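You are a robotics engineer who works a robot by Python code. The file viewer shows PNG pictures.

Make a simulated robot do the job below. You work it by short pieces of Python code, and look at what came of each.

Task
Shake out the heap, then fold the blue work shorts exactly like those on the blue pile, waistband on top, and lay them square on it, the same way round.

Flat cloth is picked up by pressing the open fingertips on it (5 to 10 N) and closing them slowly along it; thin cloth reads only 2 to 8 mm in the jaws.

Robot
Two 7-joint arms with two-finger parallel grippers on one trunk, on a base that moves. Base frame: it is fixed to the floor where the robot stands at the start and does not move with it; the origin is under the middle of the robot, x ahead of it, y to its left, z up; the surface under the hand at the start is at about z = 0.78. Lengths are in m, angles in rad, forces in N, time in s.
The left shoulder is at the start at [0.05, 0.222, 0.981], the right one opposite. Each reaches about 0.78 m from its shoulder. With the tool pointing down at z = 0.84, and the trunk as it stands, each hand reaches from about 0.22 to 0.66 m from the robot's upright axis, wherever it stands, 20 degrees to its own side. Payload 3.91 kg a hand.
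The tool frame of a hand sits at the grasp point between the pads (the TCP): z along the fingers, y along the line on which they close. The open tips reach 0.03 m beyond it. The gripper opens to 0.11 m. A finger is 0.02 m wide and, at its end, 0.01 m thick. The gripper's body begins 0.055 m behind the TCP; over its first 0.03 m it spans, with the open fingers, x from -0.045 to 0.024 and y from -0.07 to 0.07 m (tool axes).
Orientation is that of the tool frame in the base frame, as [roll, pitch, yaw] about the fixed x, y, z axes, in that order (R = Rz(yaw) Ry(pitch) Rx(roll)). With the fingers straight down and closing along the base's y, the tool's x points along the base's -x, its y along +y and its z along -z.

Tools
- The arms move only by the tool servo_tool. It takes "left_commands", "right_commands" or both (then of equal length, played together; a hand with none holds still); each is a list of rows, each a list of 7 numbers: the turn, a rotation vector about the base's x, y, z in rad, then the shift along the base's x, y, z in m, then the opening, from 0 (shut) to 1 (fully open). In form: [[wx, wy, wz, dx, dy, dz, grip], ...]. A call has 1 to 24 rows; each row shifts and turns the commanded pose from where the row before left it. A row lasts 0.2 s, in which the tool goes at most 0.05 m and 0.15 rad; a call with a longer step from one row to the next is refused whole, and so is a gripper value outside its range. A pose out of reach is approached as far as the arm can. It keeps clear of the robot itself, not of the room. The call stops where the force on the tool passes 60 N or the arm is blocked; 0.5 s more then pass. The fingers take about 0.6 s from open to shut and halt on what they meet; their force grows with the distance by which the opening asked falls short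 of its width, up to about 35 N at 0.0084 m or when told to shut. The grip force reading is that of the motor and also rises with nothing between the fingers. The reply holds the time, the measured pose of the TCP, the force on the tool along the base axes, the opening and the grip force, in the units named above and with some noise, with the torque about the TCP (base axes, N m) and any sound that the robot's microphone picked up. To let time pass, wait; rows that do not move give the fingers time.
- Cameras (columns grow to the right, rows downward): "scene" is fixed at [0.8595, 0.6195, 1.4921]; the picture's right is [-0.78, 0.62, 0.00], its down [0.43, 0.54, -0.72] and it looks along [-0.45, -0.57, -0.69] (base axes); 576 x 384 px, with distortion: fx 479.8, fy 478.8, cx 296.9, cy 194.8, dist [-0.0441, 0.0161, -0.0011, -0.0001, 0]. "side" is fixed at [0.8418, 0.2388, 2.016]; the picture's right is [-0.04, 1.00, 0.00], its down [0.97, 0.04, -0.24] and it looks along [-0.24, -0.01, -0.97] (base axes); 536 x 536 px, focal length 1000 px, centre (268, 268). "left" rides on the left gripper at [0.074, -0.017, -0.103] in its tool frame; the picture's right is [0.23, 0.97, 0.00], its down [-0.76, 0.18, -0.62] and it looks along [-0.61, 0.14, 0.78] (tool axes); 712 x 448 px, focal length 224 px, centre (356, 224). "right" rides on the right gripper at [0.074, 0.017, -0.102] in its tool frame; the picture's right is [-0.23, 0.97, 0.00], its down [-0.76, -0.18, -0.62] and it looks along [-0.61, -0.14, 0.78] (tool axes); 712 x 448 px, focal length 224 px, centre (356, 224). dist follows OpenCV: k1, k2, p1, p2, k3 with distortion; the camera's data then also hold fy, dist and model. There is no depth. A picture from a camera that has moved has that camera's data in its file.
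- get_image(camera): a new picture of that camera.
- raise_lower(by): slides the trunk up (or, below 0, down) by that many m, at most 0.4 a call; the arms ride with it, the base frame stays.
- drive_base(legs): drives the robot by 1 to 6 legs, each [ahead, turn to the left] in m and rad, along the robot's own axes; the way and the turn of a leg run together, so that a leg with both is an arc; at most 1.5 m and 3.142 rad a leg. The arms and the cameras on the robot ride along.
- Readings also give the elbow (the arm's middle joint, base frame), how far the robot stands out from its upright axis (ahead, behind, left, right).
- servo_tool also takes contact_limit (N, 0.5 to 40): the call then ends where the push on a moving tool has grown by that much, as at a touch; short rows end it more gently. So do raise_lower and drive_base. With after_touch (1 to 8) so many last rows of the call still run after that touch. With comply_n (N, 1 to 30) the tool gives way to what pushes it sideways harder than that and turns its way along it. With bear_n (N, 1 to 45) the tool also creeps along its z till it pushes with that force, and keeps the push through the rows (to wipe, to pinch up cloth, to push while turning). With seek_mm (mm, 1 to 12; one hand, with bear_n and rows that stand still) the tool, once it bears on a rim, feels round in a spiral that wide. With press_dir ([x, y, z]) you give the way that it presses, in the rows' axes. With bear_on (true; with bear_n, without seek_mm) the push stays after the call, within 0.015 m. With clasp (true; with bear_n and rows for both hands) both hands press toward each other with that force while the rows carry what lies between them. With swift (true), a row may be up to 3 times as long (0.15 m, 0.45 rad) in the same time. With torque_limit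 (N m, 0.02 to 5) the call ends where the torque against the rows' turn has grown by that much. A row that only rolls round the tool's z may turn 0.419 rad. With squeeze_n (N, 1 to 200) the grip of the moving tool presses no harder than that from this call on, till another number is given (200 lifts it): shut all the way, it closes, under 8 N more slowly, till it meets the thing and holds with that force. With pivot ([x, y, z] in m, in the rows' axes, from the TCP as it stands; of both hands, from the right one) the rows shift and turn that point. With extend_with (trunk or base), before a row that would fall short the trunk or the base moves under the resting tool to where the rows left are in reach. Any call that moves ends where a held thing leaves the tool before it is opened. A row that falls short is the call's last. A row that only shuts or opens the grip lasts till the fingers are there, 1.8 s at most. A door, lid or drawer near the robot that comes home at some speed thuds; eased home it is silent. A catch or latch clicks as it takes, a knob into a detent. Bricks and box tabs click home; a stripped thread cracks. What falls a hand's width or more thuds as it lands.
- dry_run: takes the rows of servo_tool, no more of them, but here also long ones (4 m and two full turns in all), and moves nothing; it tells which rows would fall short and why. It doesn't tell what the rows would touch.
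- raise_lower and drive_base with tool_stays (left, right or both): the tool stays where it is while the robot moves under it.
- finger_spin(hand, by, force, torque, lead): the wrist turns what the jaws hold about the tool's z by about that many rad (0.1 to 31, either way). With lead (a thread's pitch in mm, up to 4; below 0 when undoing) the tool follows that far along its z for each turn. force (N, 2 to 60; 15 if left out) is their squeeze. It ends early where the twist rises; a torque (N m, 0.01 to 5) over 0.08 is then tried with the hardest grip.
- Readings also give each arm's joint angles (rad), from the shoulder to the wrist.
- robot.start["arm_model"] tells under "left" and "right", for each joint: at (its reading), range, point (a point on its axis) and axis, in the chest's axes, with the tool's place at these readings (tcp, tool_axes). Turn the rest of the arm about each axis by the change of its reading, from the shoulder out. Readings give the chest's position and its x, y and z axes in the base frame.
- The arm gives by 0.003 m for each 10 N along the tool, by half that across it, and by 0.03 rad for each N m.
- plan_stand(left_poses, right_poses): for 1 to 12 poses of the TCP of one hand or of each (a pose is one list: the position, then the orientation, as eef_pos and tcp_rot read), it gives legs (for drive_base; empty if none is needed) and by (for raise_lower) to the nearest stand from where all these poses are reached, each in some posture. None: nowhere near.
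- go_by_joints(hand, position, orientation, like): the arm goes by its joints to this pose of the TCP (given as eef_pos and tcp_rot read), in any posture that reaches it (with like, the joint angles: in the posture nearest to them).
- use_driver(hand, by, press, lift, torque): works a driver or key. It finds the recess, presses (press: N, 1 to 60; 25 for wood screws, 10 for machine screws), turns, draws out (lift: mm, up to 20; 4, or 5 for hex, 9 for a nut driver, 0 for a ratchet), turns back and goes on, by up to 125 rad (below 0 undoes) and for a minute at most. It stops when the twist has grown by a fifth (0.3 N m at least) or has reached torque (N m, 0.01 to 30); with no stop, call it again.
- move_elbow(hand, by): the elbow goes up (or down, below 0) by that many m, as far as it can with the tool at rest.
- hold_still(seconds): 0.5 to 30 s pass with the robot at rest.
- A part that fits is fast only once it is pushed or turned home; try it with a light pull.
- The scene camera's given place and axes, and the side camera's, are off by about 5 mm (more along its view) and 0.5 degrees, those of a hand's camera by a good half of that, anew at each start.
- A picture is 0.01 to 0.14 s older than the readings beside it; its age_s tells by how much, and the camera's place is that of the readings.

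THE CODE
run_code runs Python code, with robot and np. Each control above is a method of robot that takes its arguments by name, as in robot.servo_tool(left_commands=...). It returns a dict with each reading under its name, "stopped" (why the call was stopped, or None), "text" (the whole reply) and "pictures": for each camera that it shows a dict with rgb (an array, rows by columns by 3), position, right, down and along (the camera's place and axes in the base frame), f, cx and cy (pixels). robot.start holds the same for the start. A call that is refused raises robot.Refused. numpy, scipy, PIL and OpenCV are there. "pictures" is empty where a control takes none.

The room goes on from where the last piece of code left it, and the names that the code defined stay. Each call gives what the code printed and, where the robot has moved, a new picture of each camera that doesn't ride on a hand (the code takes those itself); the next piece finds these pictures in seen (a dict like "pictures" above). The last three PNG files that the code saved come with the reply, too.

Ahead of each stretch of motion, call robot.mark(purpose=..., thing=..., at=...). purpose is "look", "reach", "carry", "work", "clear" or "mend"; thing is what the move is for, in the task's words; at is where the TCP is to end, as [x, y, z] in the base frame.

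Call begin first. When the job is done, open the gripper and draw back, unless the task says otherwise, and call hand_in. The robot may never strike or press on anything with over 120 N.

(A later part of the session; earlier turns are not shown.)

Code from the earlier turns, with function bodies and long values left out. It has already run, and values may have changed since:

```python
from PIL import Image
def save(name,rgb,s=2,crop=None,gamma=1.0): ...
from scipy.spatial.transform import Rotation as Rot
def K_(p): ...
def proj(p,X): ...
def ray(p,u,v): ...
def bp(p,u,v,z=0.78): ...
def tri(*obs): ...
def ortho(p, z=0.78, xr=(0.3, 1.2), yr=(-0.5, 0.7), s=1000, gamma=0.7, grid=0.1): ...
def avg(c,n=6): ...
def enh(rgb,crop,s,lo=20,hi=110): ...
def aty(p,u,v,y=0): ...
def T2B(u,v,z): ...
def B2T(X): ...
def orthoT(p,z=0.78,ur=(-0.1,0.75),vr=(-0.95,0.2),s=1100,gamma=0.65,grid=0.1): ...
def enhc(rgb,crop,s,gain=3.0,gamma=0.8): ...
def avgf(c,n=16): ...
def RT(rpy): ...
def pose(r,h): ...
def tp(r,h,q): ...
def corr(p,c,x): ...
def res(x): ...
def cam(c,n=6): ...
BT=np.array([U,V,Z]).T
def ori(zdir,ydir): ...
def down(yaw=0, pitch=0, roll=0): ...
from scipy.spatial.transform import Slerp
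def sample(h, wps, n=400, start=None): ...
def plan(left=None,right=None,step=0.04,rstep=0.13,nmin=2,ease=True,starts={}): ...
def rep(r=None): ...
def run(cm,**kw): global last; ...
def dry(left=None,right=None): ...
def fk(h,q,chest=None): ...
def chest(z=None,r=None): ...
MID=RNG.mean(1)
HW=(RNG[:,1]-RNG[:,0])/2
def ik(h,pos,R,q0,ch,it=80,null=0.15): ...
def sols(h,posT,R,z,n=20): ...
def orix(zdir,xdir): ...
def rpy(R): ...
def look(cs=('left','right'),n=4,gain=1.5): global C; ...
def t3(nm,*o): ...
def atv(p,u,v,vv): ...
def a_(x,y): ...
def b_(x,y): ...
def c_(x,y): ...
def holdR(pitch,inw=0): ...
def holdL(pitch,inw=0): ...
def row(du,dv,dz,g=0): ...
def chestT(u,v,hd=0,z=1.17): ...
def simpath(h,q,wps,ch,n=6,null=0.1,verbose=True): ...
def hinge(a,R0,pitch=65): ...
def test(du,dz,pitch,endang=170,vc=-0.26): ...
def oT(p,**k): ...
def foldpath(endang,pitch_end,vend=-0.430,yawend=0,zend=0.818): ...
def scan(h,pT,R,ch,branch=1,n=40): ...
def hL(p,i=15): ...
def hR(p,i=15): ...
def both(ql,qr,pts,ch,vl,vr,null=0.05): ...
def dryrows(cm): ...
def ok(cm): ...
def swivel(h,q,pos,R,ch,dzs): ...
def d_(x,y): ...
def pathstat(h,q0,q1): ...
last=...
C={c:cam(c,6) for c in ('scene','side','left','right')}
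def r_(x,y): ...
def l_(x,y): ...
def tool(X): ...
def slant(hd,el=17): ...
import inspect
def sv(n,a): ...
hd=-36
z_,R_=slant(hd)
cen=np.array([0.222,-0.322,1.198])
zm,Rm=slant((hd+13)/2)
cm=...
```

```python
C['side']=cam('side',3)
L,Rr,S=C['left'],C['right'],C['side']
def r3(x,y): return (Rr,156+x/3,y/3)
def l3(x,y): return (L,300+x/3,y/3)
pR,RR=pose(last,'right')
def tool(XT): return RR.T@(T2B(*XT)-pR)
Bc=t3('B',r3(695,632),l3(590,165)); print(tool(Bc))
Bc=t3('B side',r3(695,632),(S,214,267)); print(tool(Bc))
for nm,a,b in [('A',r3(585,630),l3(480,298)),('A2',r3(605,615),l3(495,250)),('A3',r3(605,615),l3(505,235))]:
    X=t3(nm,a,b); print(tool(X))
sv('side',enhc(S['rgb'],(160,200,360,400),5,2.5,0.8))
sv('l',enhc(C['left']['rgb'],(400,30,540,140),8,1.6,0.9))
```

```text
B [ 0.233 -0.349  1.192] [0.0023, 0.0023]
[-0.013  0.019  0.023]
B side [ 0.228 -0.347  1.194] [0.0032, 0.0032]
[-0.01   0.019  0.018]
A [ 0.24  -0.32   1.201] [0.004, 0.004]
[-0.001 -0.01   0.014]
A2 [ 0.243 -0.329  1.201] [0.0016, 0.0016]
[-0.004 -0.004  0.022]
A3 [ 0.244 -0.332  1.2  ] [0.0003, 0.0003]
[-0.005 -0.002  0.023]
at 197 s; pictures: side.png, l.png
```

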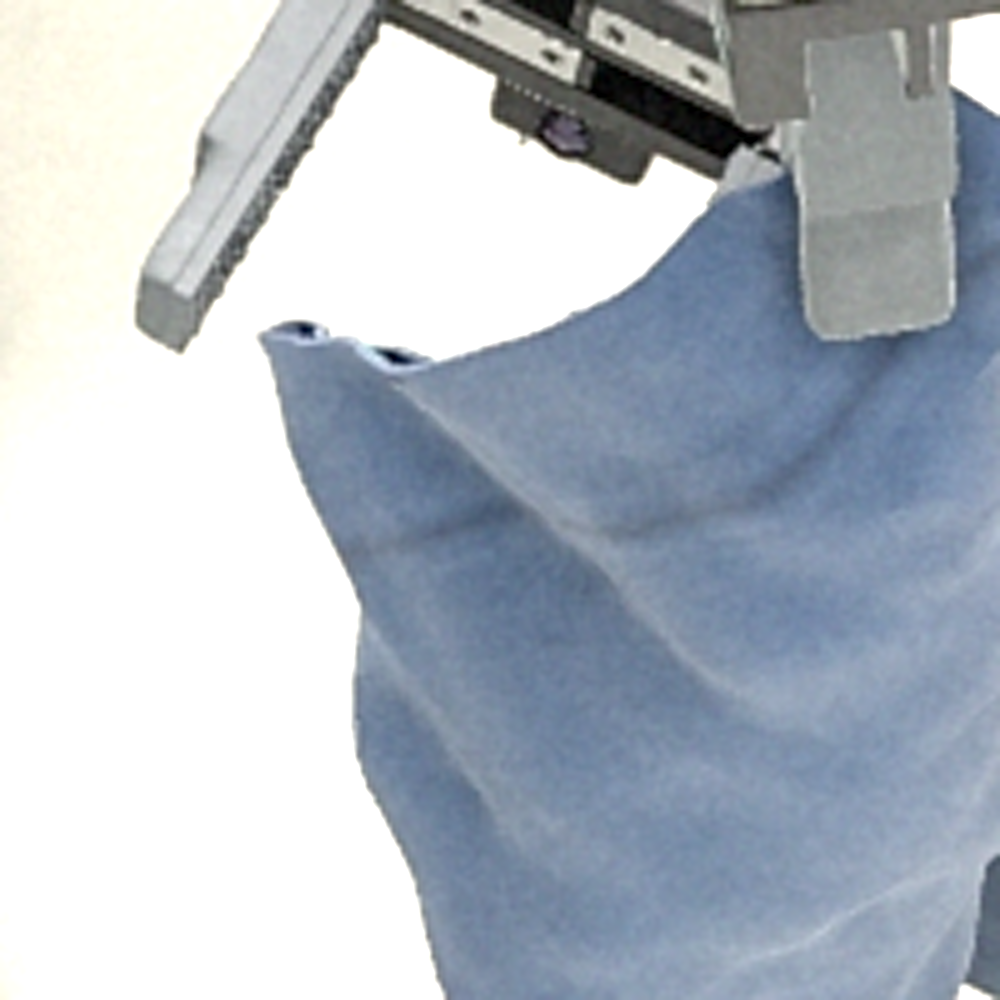

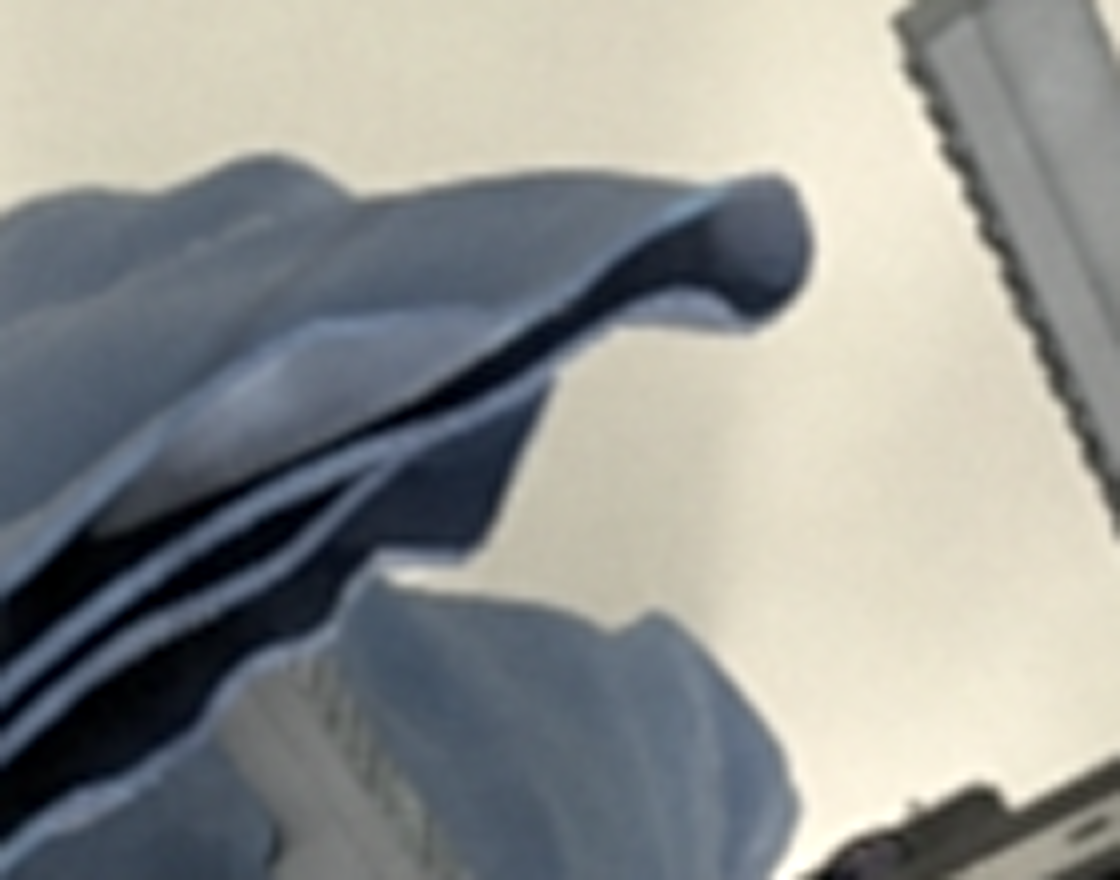

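```python
z_,R_=slant(-12,12)
cm=plan(right=[(np.array([0.236,-0.316,1.208]),R_,0.7)],step=0.02,rstep=0.1)
print(len(cm['right_commands']))
if ok(cm):
    run(cm); rep()
    for c in ['left','right','side']: C[c]=cam(c,3)
    sv('r',enhc(C['right']['rgb'],(156,0,556,300),3,2.0,0.8))
    sv('l',enhc(C['left']['rgb'],(300,0,700,300),3,2.0,0.8))
    sv('side',enhc(C['side']['rgb'],(160,160,360,360),5,2.5,0.8))
```

```text
6
every row is in reach
["right joints allow a turn about the tool's z of: [1.396, -2.443]"]
t 198.9 stopped None chest z 1.2165
left T [ 0.249 -0.263  1.349] z [ 0.498 -0.    -0.867] y [-0.867  0.008 -0.498] F [0.3, 0.8, -4.1] w 0.0051 gf 35.4 q [2.033, 0.089, -1.192, 1.08, -1.812, 1.873, -0.625] elb [ 0.041 -0.048  1.356]
right T [ 0.237 -0.316  1.208] z [ 0.956 -0.203  0.213] y [-0.208 -0.978 -0.001] F [-0.8, 1.4, -1.2] w 0.0771 gf 0.1 q [0.66, 0.007, -0.867, 1.953, -0.969, -1.328, -2.265] elb [-0.034 -0.487  0.989]
at 200 s; pictures: scene, side, r.png, l.png, side.png
```

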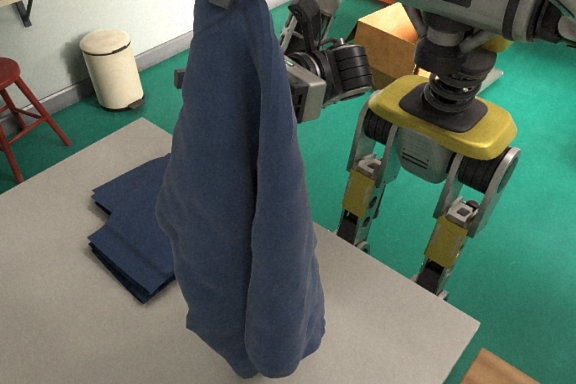

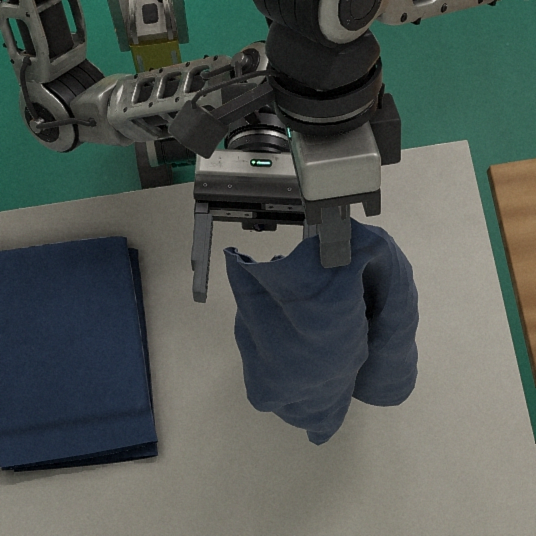

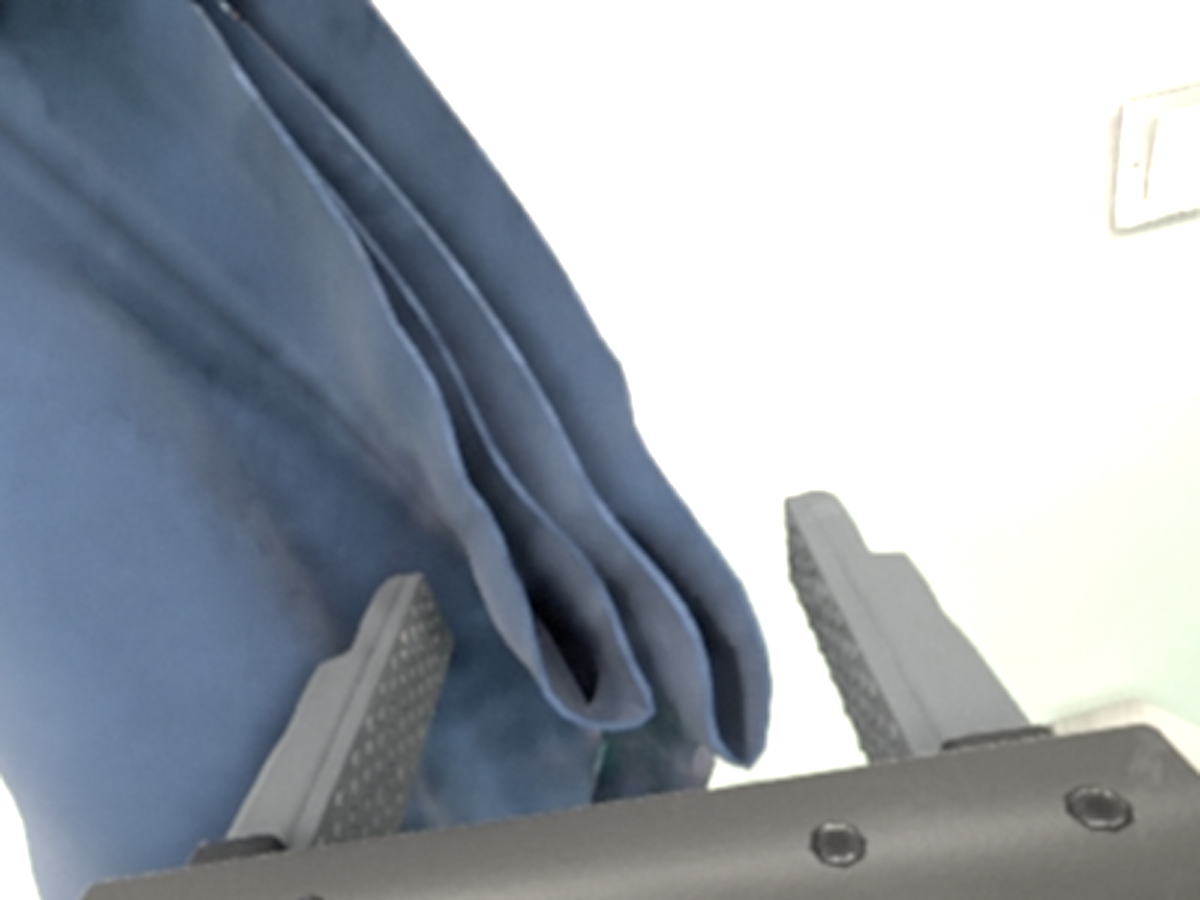

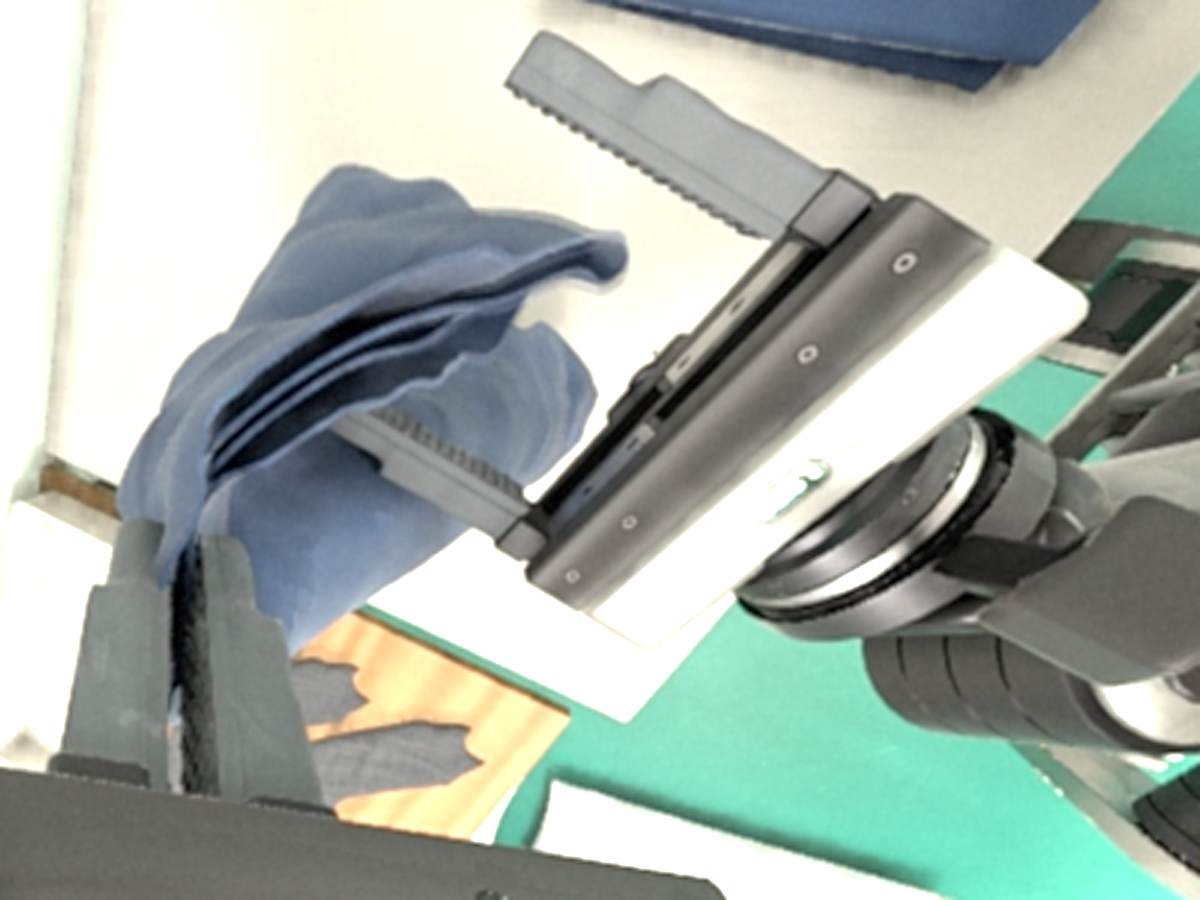

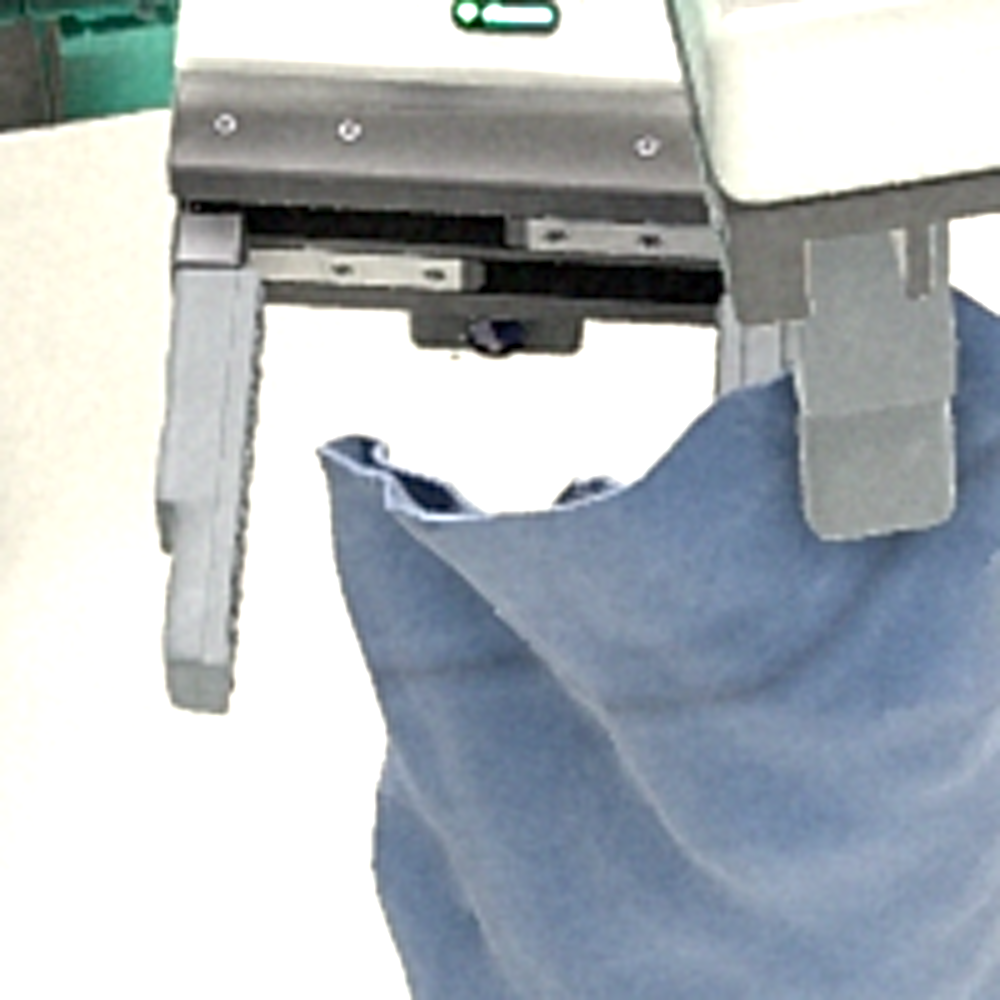

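```python
rows=[row(0.0005,-0.001,0,g) for g in (0.58,0.46,0.34,0.22,0.1)]+[row(0,0,0,0)]*2
run({'right_commands':rows}); rep()
for c in ['left','right','side']: C[c]=cam(c,3)
sv('r',enhc(C['right']['rgb'],(156,0,556,300),3,2.0,0.8))
sv('l',enhc(C['left']['rgb'],(300,0,700,300),3,2.0,0.8))
sv('side',enhc(C['side']['rgb'],(160,160,360,360),5,2.5,0.8))
```

```text
["right joints allow a turn about the tool's z of: [1.396, -2.443]"]
t 207.1 stopped None chest z 1.2165
left T [ 0.249 -0.263  1.349] z [ 0.498 -0.004 -0.867] y [-0.867  0.006 -0.498] F [0.0, -0.6, -6.5] w 0.0051 gf 35.0 q [2.032, 0.089, -1.19, 1.082, -1.81, 1.871, -0.623] elb [ 0.042 -0.048  1.356]
right T [ 0.24  -0.32   1.208] z [ 0.957 -0.2    0.211] y [-0.206 -0.979  0.007] F [-1.4, 3.7, 0.4] w 0.0063 gf 16.2 q [0.663, 0.019, -0.857, 1.958, -0.949, -1.319, -2.274] elb [-0.034 -0.49   0.99 ]
at 207 s; pictures: scene, side, r.png, l.png, side.png
```

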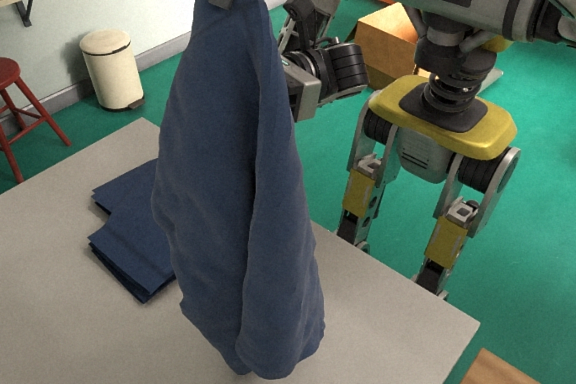

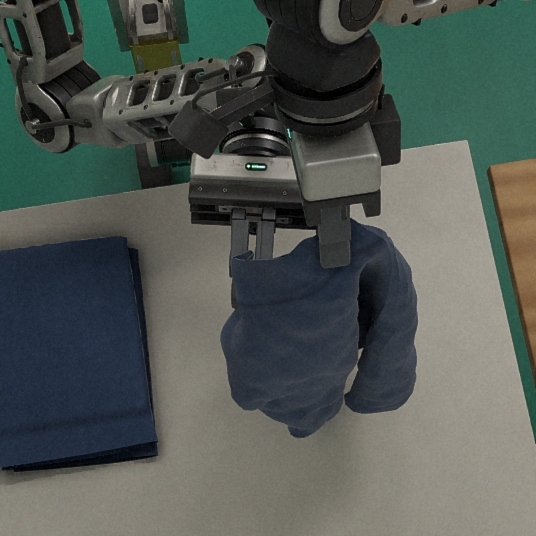

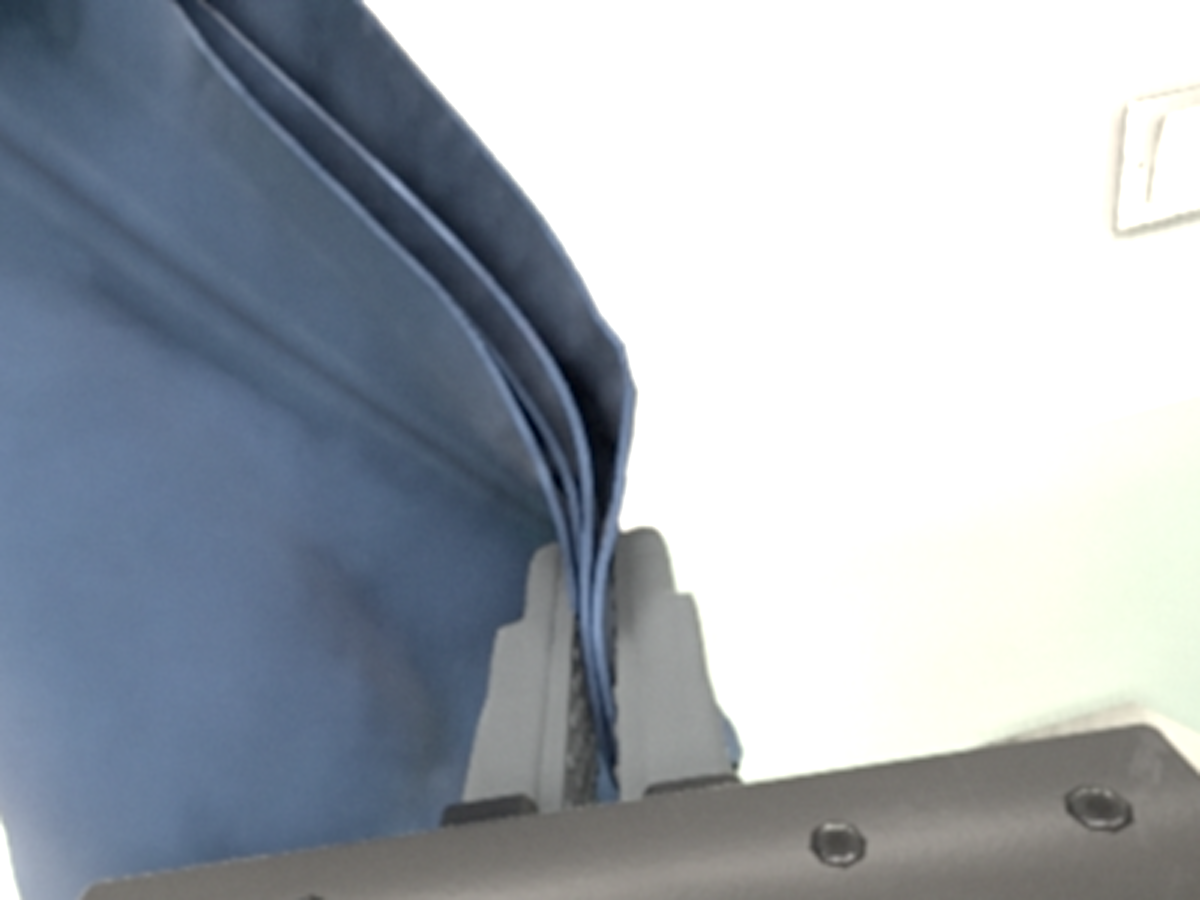

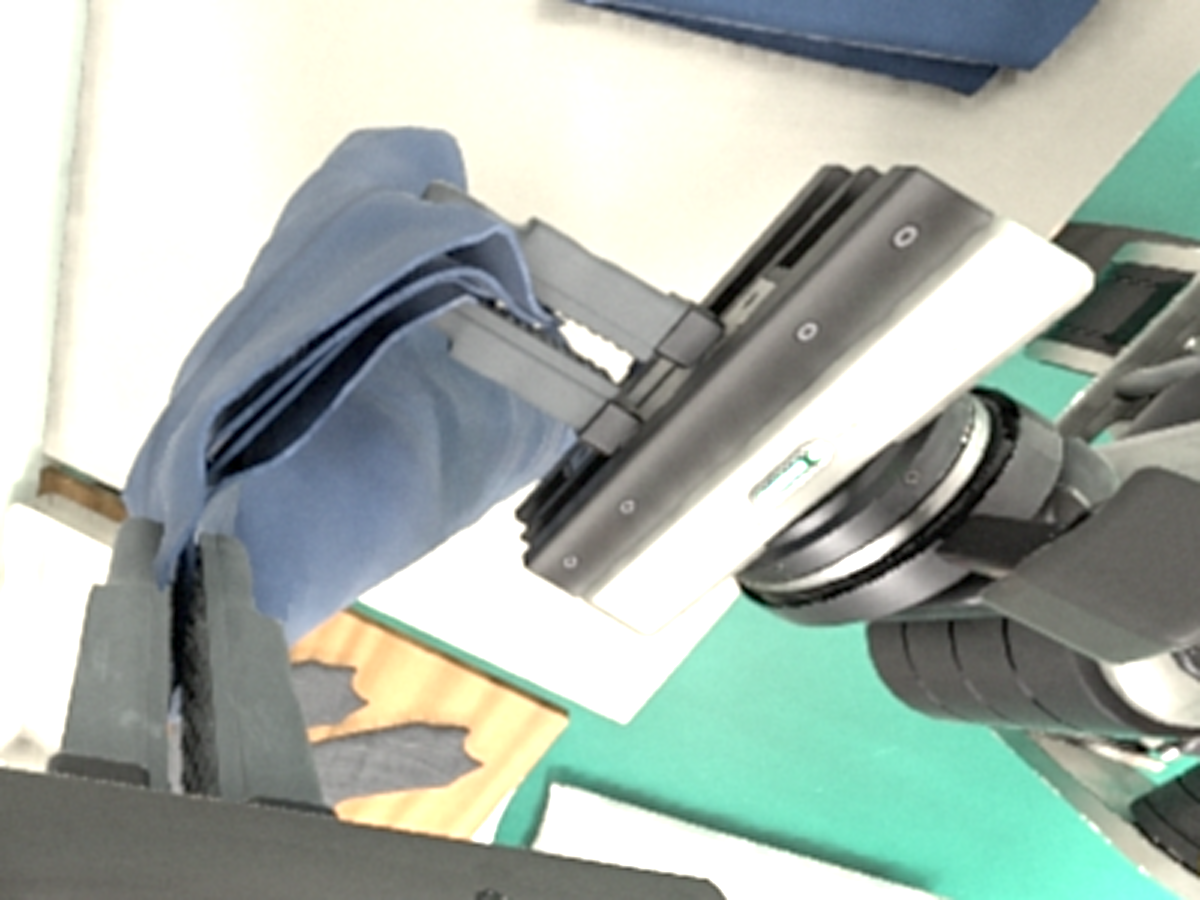

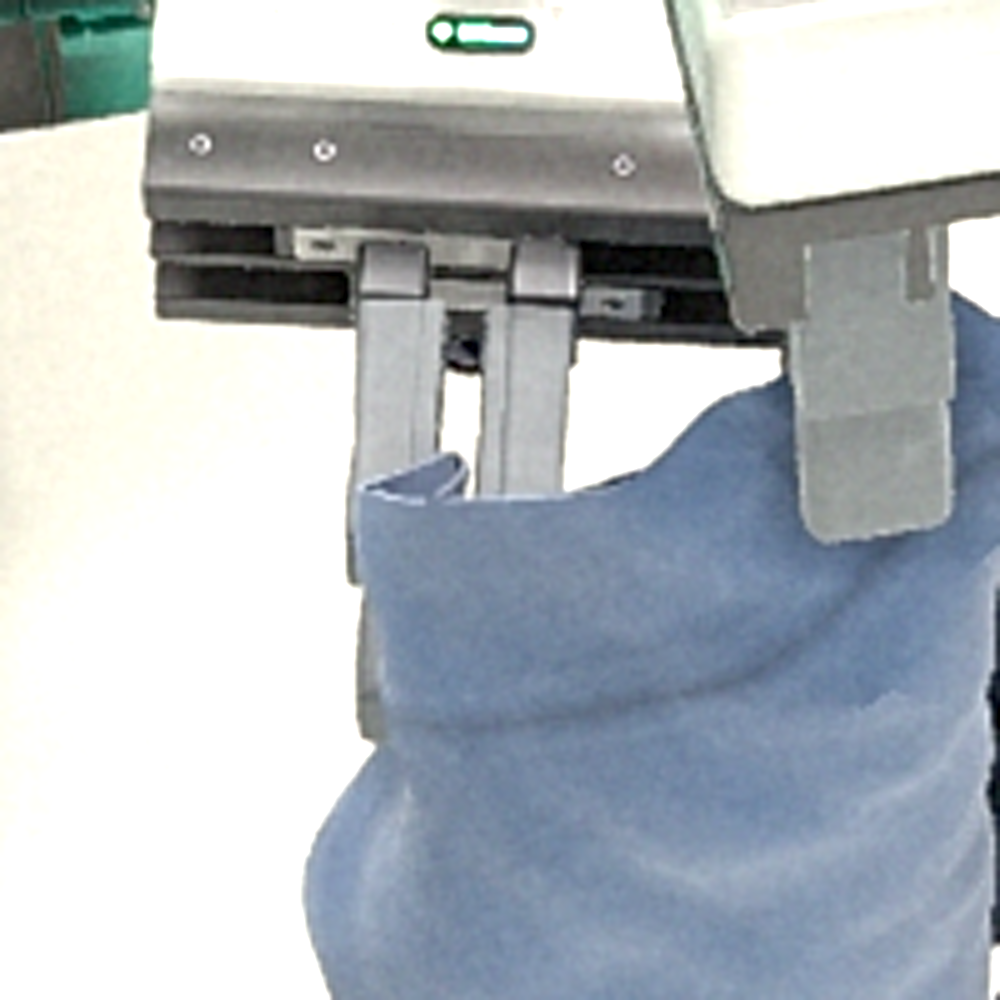

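```python
ch=chest()
for inw in (20,30,40):
  for pt in (35,20):
    print(inw,pt); scan('right',(0.27,-0.278,1.33),holdR(pt,inw),ch,1,16)
print('left'); scan('left',(0.27,-0.12,1.33),holdL(35,52),ch,1,16)
def posik(h,q,pos,ch,free=(0,1,2,3)):
    q=q.copy()
    for k in range(40):
        p,Rt,pts,axs=fk(h,q,ch); J=np.cross(axs,p-pts).T[:,list(free)]
        q[list(free)]+=J.T@np.linalg.solve(J@J.T+1e-4*np.eye(3),pos-p)
    return q
```

```text
20 35
   right margin 0.69 [ 2.11  0.29 -1.5   1.26 -1.44  1.31 -0.64] elb [ 0.021 -0.567  1.367]
20 20
   right margin 0.48 [ 2.1   0.16 -1.46  0.93 -1.26  1.53 -0.77] elb [ 0.029 -0.527  1.367]
30 35
   right margin 0.77 [ 2.06  0.37 -1.47  1.31 -1.35  1.18 -0.71] elb [ 0.022 -0.59   1.353]
30 20
   right margin 0.59 [ 2.04  0.25 -1.42  1.02 -1.19  1.41 -0.79] elb [ 0.032 -0.555  1.353]
40 35
   right margin 0.84 [ 1.99  0.44 -1.42  1.34 -1.26  1.07 -0.82] elb [ 0.025 -0.609  1.332]
40 20
   right margin 0.71 [ 1.98  0.33 -1.38  1.09 -1.11  1.3  -0.83] elb [ 0.035 -0.578  1.335]
left
   left margin 0.81 [ 1.82  0.83 -1.23  1.36 -0.99  1.19 -1.23] elb [-0.012  0.151  1.276]
at 207 s; pictures: none, as the robot has not moved
```

```python
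qR0=np.array(last['right_joint angles']); pL0=B2T(last['left_eef_pos']); pR0=B2T(last['right_eef_pos']); RL0=pose(last,'left')[1]
pL1=np.array([0.27,-0.12,1.33]); pR1=np.array([0.27,-0.277,1.33]); RL1=holdL(35,48); RR1=holdR(35,25)
qR1,ep,er,el=ik('right',T2B(*pR1),RR1,[2.06,0.37,-1.47,1.31,-1.35,1.18,-0.71],ch); print(qR1,ep,er)
slL=Slerp([0,1],Rot.from_matrix([RL0,RL1]))
d0=pR0-pL0; d1=pR1-pL1
WL=[];WR=[]
for s in np.linspace(0,1,11)[1:]:
    pl=pL0+(pL1-pL0)*s
    d=d0*(1-s)+d1*s; d=d/np.linalg.norm(d)*(np.linalg.norm(d0)*(1-s)+np.linalg.norm(d1)*s-0.018*np.sin(np.pi*s))
    q=posik('right',qR0+(qR1-qR0)*s,T2B(*(pl+d)),ch)
    p,R,pts,_=fk('right',q,ch)
    if s==1: R=RR1
    print(round(s,1),(pl+d).round(3),q.round(2),'z',(BT.T@R[:,2]).round(2),'x',(BT.T@R[:,0]).round(2),'toL',(-d/np.linalg.norm(d)).round(2))
    WL.append((pl,slL(s).as_matrix(),0)); WR.append((pl+d,R,0))
cm=plan(left=WL,right=WR,step=0.03,rstep=0.13); print(len(cm['left_commands']))
print(dryrows(cm))
```

```text
[ 2.057  0.327 -1.434  1.285 -1.443  1.275 -0.667] 2.2887833992611187e-16 1.4028842360999612e-16
0.1 [ 0.242 -0.317  1.217] [ 0.66  0.17 -0.88  1.97 -1.   -1.06 -2.11] z [ 0.92 -0.03  0.4 ] x [-0.4   0.07  0.91] toL [0.06 0.47 0.88]
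0.2 [ 0.245 -0.315  1.228] [ 0.71  0.34 -0.91  1.97 -1.05 -0.8  -1.95] z [0.83 0.19 0.53] x [-0.55  0.11  0.83] toL [0.05 0.57 0.82]
0.3 [ 0.248 -0.312  1.239] [ 0.81  0.5  -0.95  1.94 -1.1  -0.54 -1.79] z [0.72 0.43 0.55] x [-0.66  0.14  0.74] toL [0.05 0.66 0.75]
0.4 [ 0.251 -0.309  1.252] [ 0.97  0.64 -1.    1.9  -1.15 -0.28 -1.63] z [0.61 0.65 0.47] x [-0.72  0.19  0.67] toL [0.04 0.75 0.65]
0.5 [ 0.254 -0.305  1.265] [ 1.16  0.72 -1.08  1.85 -1.2  -0.02 -1.47] z [0.52 0.8  0.3 ] x [-0.74  0.24  0.63] toL [0.04 0.84 0.55]
0.6 [ 0.258 -0.301  1.278] [ 1.38  0.74 -1.16  1.78 -1.25  0.24 -1.31] z [0.47 0.88 0.08] x [-0.72  0.33  0.61] toL [0.03 0.9  0.43]
0.7 [ 0.261 -0.297  1.291] [ 1.59  0.71 -1.25  1.7  -1.29  0.5  -1.15] z [ 0.45  0.88 -0.16] x [-0.68  0.45  0.58] toL [0.02 0.95 0.31]
0.8 [ 0.264 -0.291  1.305] [ 1.78  0.63 -1.33  1.6  -1.34  0.76 -0.99] z [ 0.47  0.8  -0.39] x [-0.59  0.61  0.53] toL [0.01 0.98 0.2 ]
0.9 [ 0.267 -0.285  1.318] [ 1.94  0.5  -1.39  1.47 -1.39  1.02 -0.83] z [ 0.5   0.64 -0.59] x [-0.45  0.77  0.45] toL [0.01 1.   0.1 ]
1.0 [ 0.27  -0.277  1.33 ] [ 2.06  0.33 -1.43  1.28 -1.44  1.28 -0.67] z [ 0.52  0.42 -0.74] x [-0.24  0.91  0.35] toL [-0.  1. -0.]
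22
every row is in reach
at 207 s; pictures: scene, side
```

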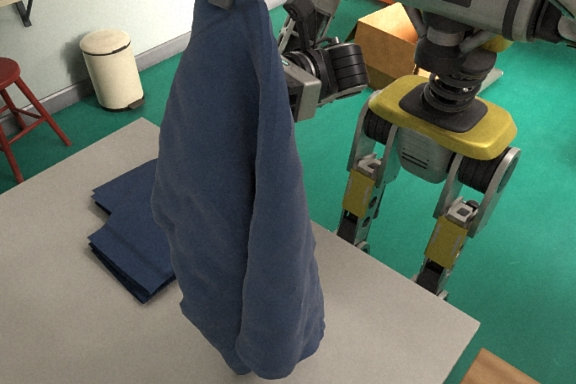

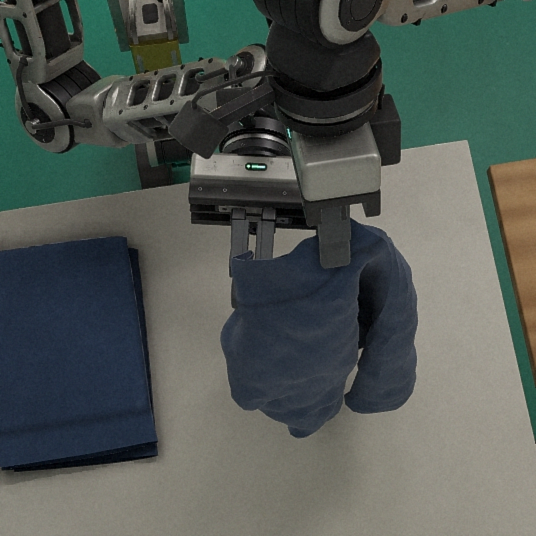

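```python
robot.mark(purpose='work',thing='blue work shorts: level the folded waistband',at=T2B(*pR1).tolist())
run(cm); rep()
for c in ['left','right','side','scene']: C[c]=cam(c,3)
sv('r',enhc(C['right']['rgb'],(0,0,712,448),1.6,2.0,0.8))
sv('l',enhc(C['left']['rgb'],(0,0,712,448),1.6,2.0,0.8))
sv('s',enhc(C['scene']['rgb'],(0,0,576,384),2,1.5,0.8))
```

```text
["left joints allow a turn about the tool's z of: [1.92, -4.189]", "right joints allow a turn about the tool's z of: [4.189, -2.269]"]
t 212.0 stopped None chest z 1.2163
left T [ 0.27  -0.121  1.331] z [ 0.385 -0.739 -0.554] y [-0.82   0.003 -0.573] F [-1.4, -2.4, -0.9] w 0.0051 gf 35.1 q [1.6, 0.703, -0.803, 1.374, -1.347, 1.424, -1.089] elb [0.016 0.125 1.237]
right T [ 0.269 -0.277  1.329] z [ 0.525  0.42  -0.74 ] y [ 0.817 -0.006  0.576] F [-1.5, 1.8, -4.2] w 0.006 gf 16.6 q [2.45, 0.258, -2.08, 1.297, -0.845, 0.911, -0.836] elb [-0.034 -0.559  1.435]
at 214 s; pictures: scene, side, r.png, l.png, s.png
```

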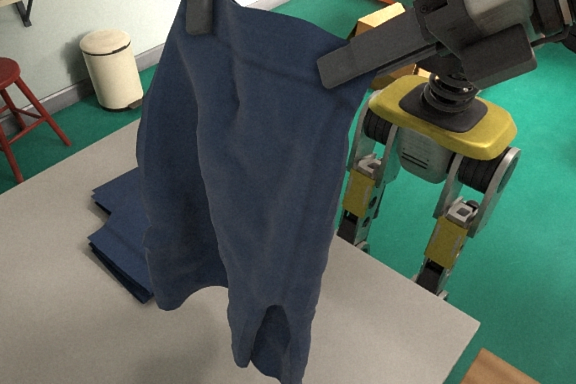

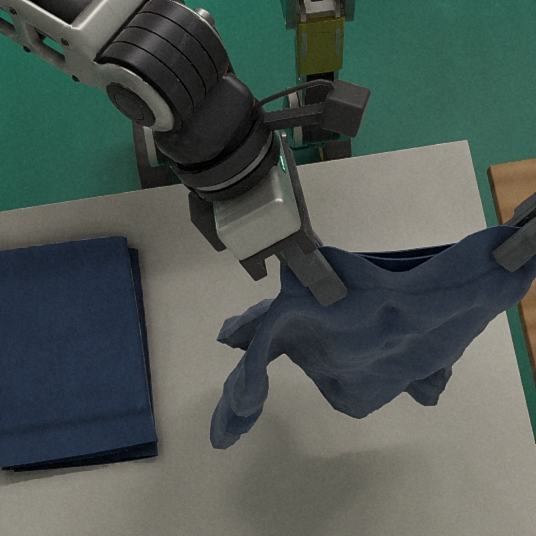

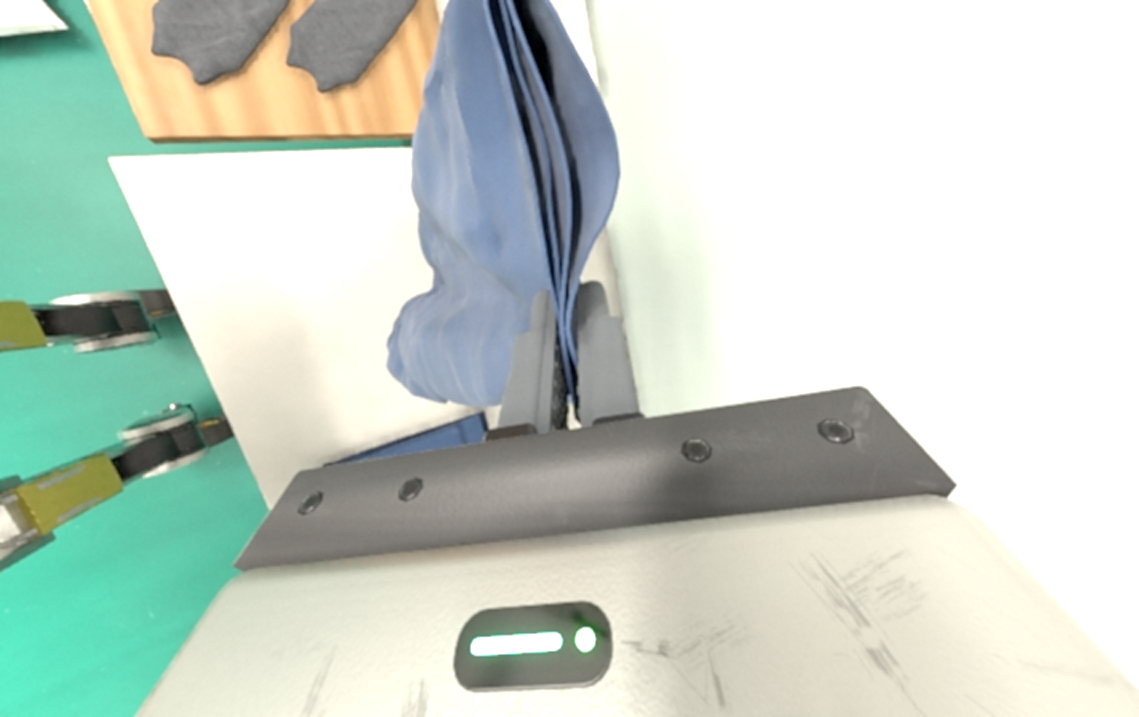

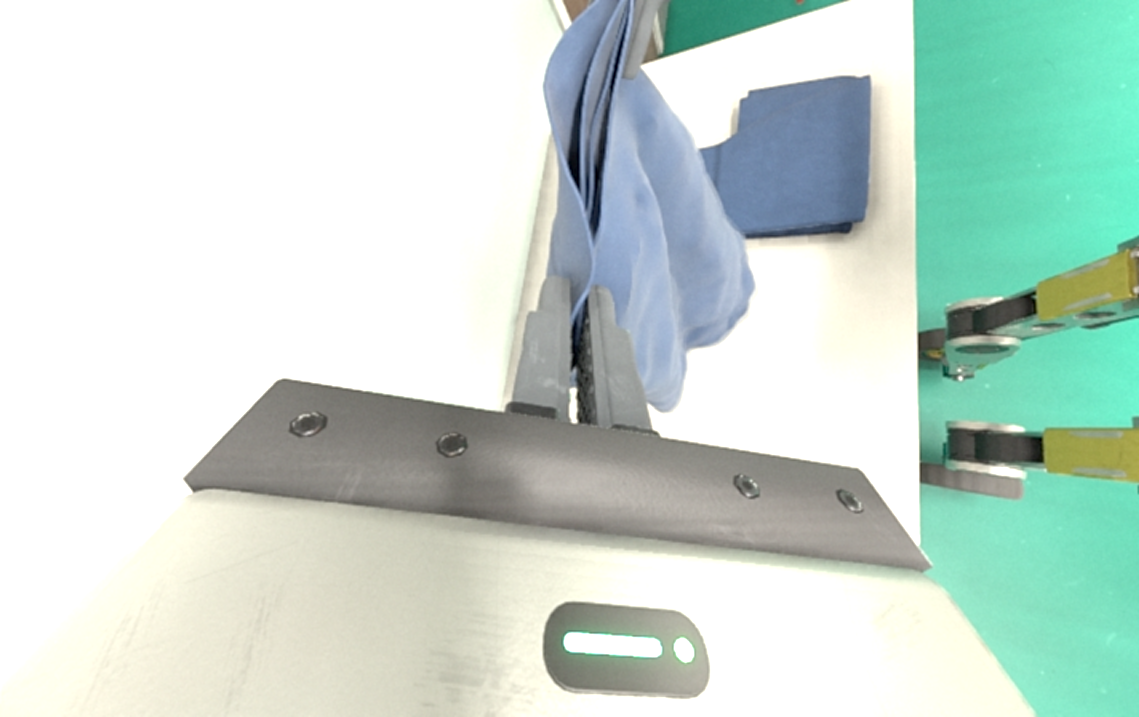

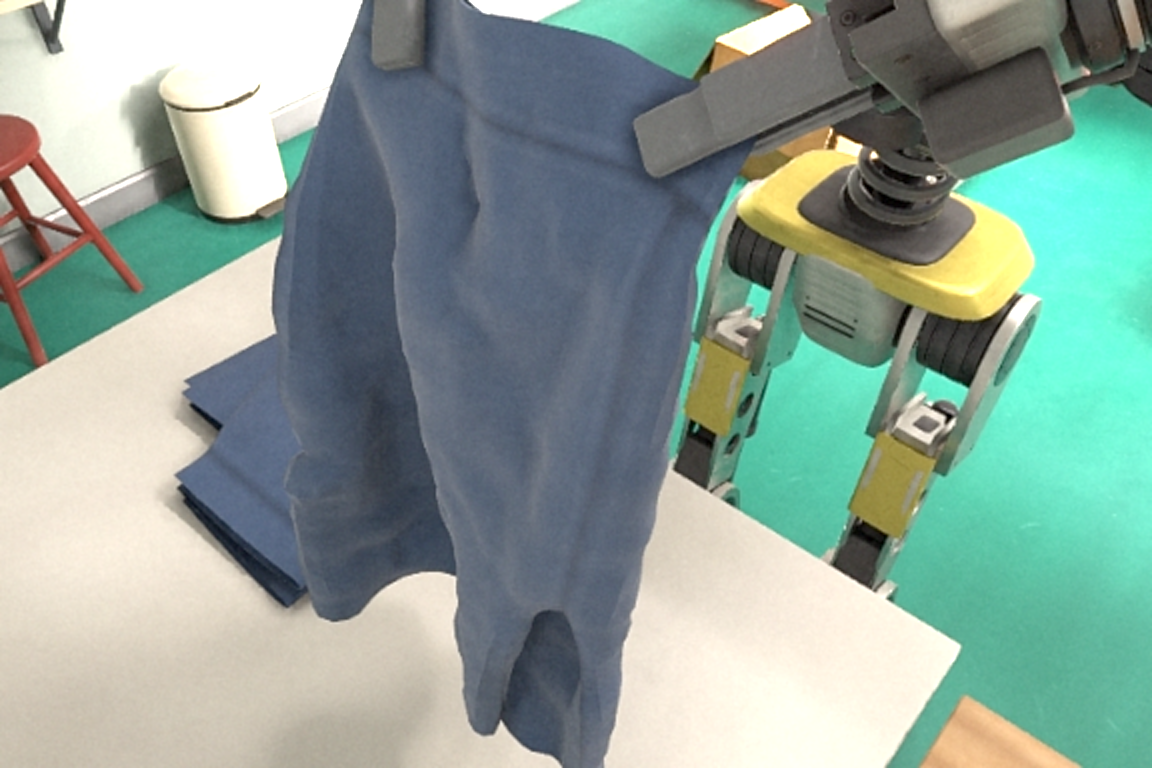

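```python
for h in('left','right'):
    p,R,pts,axs=fk(h,last[h+'_joint angles'],chest())
    print(h,np.array([B2T(x) for x in pts]).round(3),B2T(p))
print(B2T(last['chest position']))
import itertools
def feas(h,pT,R,ch,q0):
    q,ep,er,el=ik(h,T2B(*pT),R,q0,ch,it=60,null=0.1)
    return q,ep,er,np.min(HW-np.abs(q-MID))
qL=np.array(last['left_joint angles']); qR=np.array([2.06,0.37,-1.47,1.31,-1.35,1.18,-0.71])
for bu in(-0.275,-0.22):
  for cz in(1.2,1.05,0.95):
    for pt in (0,-20,-40):
        ch_=chestT(bu,-0.272,0,cz)
        a=feas('left',(0.235,-0.12,0.83),holdL(pt,45),ch_,qL); b=feas('right',(0.235,-0.277,0.83),holdR(pt,25),ch_,qR)
        print(bu,cz,pt,'L',a[0].round(2),'%.3f %.2f m%.2f'%a[1:],'R',b[0].round(2),'%.3f %.2f m%.2f'%b[1:])
```

```text
left [[-0.222 -0.118  1.216]
 [-0.222 -0.053  1.216]
 [-0.153  0.004  1.218]
 [ 0.016  0.125  1.237]
 [ 0.083  0.102  1.299]
 [ 0.197  0.02   1.436]
 [ 0.218 -0.021  1.405]] [ 0.27  -0.121  1.331]
right [[-0.226 -0.433  1.216]
 [-0.227 -0.498  1.216]
 [-0.172 -0.521  1.283]
 [-0.034 -0.559  1.435]
 [ 0.037 -0.501  1.456]
 [ 0.169 -0.357  1.47 ]
 [ 0.198 -0.333  1.429]] [ 0.269 -0.277  1.329]
[-0.274 -0.275  1.216]
-0.275 1.2 0 L [ 0.91  0.63 -1.21  1.1  -1.19  1.07 -1.47] 0.000 0.00 m0.93 R [ 1.15  0.28 -1.55  1.11 -1.56  0.99 -0.84] 0.000 0.00 m0.68
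-0.275 1.2 -20 L [ 1.04  0.44 -1.32  0.68 -1.04  1.4  -1.42] 0.000 0.00 m0.61 R [ 1.17  0.02 -1.5   0.53 -1.27  1.36 -1.11] 0.000 0.00 m0.42
-0.275 1.2 -40 L [ 1.06  0.28 -1.23  0.37 -1.08  1.71 -1.3 ] 0.023 0.03 m0.30 R [ 1.16 -0.   -1.48  0.43 -1.13  1.61 -1.04] 0.044 0.05 m0.40
-0.275 1.05 0 L [ 1.18  0.8  -1.24  1.41 -1.14  1.18 -1.16] 0.000 0.00 m0.83 R [ 1.46  0.37 -1.56  1.35 -1.4   1.16 -0.65] 0.000 0.00 m0.78
-0.275 1.05 -20 L [ 1.28  0.66 -1.37  1.11 -0.93  1.44 -1.09] 0.000 0.00 m0.57 R [ 1.46  0.21 -1.57  0.94 -1.09  1.44 -0.81] 0.000 0.00 m0.56
-0.275 1.05 -40 L [ 1.32  0.46 -1.45  0.72 -0.78  1.74 -1.02] 0.000 0.00 m0.27 R [ 1.4  -0.17 -1.37  0.14 -1.16  1.9  -1.03] 0.005 0.01 m0.10
-0.275 0.95 0 L [ 1.41  0.83 -1.27  1.45 -1.05  1.29 -1.02] 0.000 0.00 m0.72 R [ 1.67  0.37 -1.55  1.35 -1.25  1.29 -0.62] 0.000 0.00 m0.72
-0.275 0.95 -20 L [ 1.49  0.7  -1.39  1.17 -0.84  1.53 -0.94] 0.000 0.00 m0.48 R [ 1.65  0.21 -1.58  0.96 -0.96  1.56 -0.73] 0.000 0.00 m0.45
-0.275 0.95 -40 L [ 1.5   0.53 -1.47  0.85 -0.68  1.79 -0.84] 0.000 0.00 m0.22 R [ 1.58 -0.14 -1.43  0.19 -0.99  2.01 -0.9 ] 0.003 0.02 m0.00
-0.22 1.2 0 L [ 0.79  0.79 -1.17  1.41 -1.27  0.98 -1.35] 0.000 0.00 m1.03 R [ 1.12  0.4  -1.58  1.41 -1.71  0.96 -0.61] 0.000 0.00 m0.80
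-0.22 1.2 -20 L [ 0.93  0.66 -1.3   1.13 -1.07  1.26 -1.26] 0.000 0.00 m0.75 R [ 1.15  0.25 -1.56  1.05 -1.31  1.22 -0.84] 0.000 0.00 m0.65
-0.22 1.2 -40 L [ 1.01  0.46 -1.4   0.71 -0.91  1.57 -1.22] 0.000 0.00 m0.43 R [ 1.12 -0.08 -1.48  0.33 -1.16  1.64 -1.09] 0.000 0.00 m0.29
-0.22 1.05 0 L [ 1.08  0.95 -1.19  1.69 -1.19  1.11 -1.04] 0.000 0.00 m0.82 R [ 1.45  0.48 -1.57  1.63 -1.49  1.13 -0.46] 0.000 0.00 m0.88
-0.22 1.05 -20 L [ 1.2   0.84 -1.32  1.45 -0.98  1.34 -0.96] 0.000 0.00 m0.67 R [ 1.45  0.36 -1.58  1.32 -1.13  1.33 -0.62] 0.000 0.00 m0.67
-0.22 1.05 -40 L [ 1.26  0.7  -1.43  1.18 -0.78  1.57 -0.88] 0.000 0.00 m0.44 R [ 1.42  0.2  -1.6   0.93 -0.87  1.62 -0.71] 0.000 0.00 m0.39
-0.22 0.95 0 L [ 1.33  0.98 -1.21  1.73 -1.08  1.23 -0.9 ] 0.000 0.00 m0.77 R [ 1.68  0.48 -1.54  1.63 -1.29  1.24 -0.43] 0.000 0.00 m0.76
-0.22 0.95 -20 L [ 1.42  0.87 -1.33  1.5  -0.87  1.44 -0.81] 0.000 0.00 m0.57 R [ 1.66  0.37 -1.57  1.33 -0.98  1.44 -0.55] 0.000 0.00 m0.56
-0.22 0.95 -40 L [ 1.45  0.75 -1.42  1.27 -0.68  1.64 -0.7 ] 0.000 0.00 m0.37 R [ 1.6   0.23 -1.59  0.99 -0.74  1.7  -0.59] 0.000 0.00 m0.30
at 214 s; pictures: none, as the robot has not moved
```

```python
vL,vR=-0.116,-0.278
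def both(pts,iL=48,iR=22,g=0,vL_=None,vR_=None):
    return dict(left=[((u,vL if vL_ is None else vL_,z),holdL(p,iL),g) for u,z,p in pts],right=[((u,vR if vR_ is None else vR_,z),holdR(p,iR),g) for u,z,p in pts])
pts=[(0.40,1.325,46),(0.425,1.29,48),(0.39,1.25,46),(0.28,1.185,42),(0.13,1.09,36),(0.0,1.03,28)]
for ex in ([],[(-0.06,1.02,20)],[(-0.10,1.02,12)],[(-0.14,1.02,5)]):
    cm=plan(**both(pts+ex),step=0.035); print(len(cm['left_commands']),dryrows(cm)[:400])
```

```text
21 left hand would fall short: row 20, 21 (row 20: joint 4 at its end (1 is at the shoulder); short by 0.022 m and 0.017 rad; the last pose is in reach with the trunk moved by -0.2 m; with extend_with the robot looks for a place from which the rows are in reach)
right hand would fall short: row 21 (row 21: joint 4 at its end (1 is at the shoulder); short by 0.018 m and 0.017 rad; the last pose is in 
23 left hand would fall short: row 20, 21, 22, 23 (row 20: joint 4 at its end (1 is at the shoulder); short by 0.016 m and 0.017 rad; the last pose is in reach with the trunk moved by -0.25 m; with extend_with the robot looks for a place from which the rows are in reach)
right hand would fall short: row 21, 22, 23 (row 21: joint 4 at its end (1 is at the shoulder); short by 0.028 m and 0.035 rad; the
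24 left hand would fall short: row 20, 21, 22, 23, 24 (row 20: joint 4 at its end (1 is at the shoulder); short by 0.019 m and 0.017 rad; the last pose is in reach with the trunk moved by -0.3 m; with extend_with the robot looks for a place from which the rows are in reach)
right hand would fall short: row 21, 22, 23, 24 (row 21: joint 4 at its end (1 is at the shoulder); short by 0.032 m and 0.052 r
25 left hand would fall short: row 10, 11, 12, 13 (row 10: joint 4 at its end (1 is at the shoulder); short by 0.024 m and 0.017 rad; the last pose is in reach with the trunk moved by -0.3 m; with extend_with the robot looks for a place from which the rows are in reach)
right hand would fall short: row 10, 11, 12, 13 (row 10: joint 4 at its end (1 is at the shoulder); short by 0.006 m and 0.0 rad; no
at 214 s; pictures: scene, side
```

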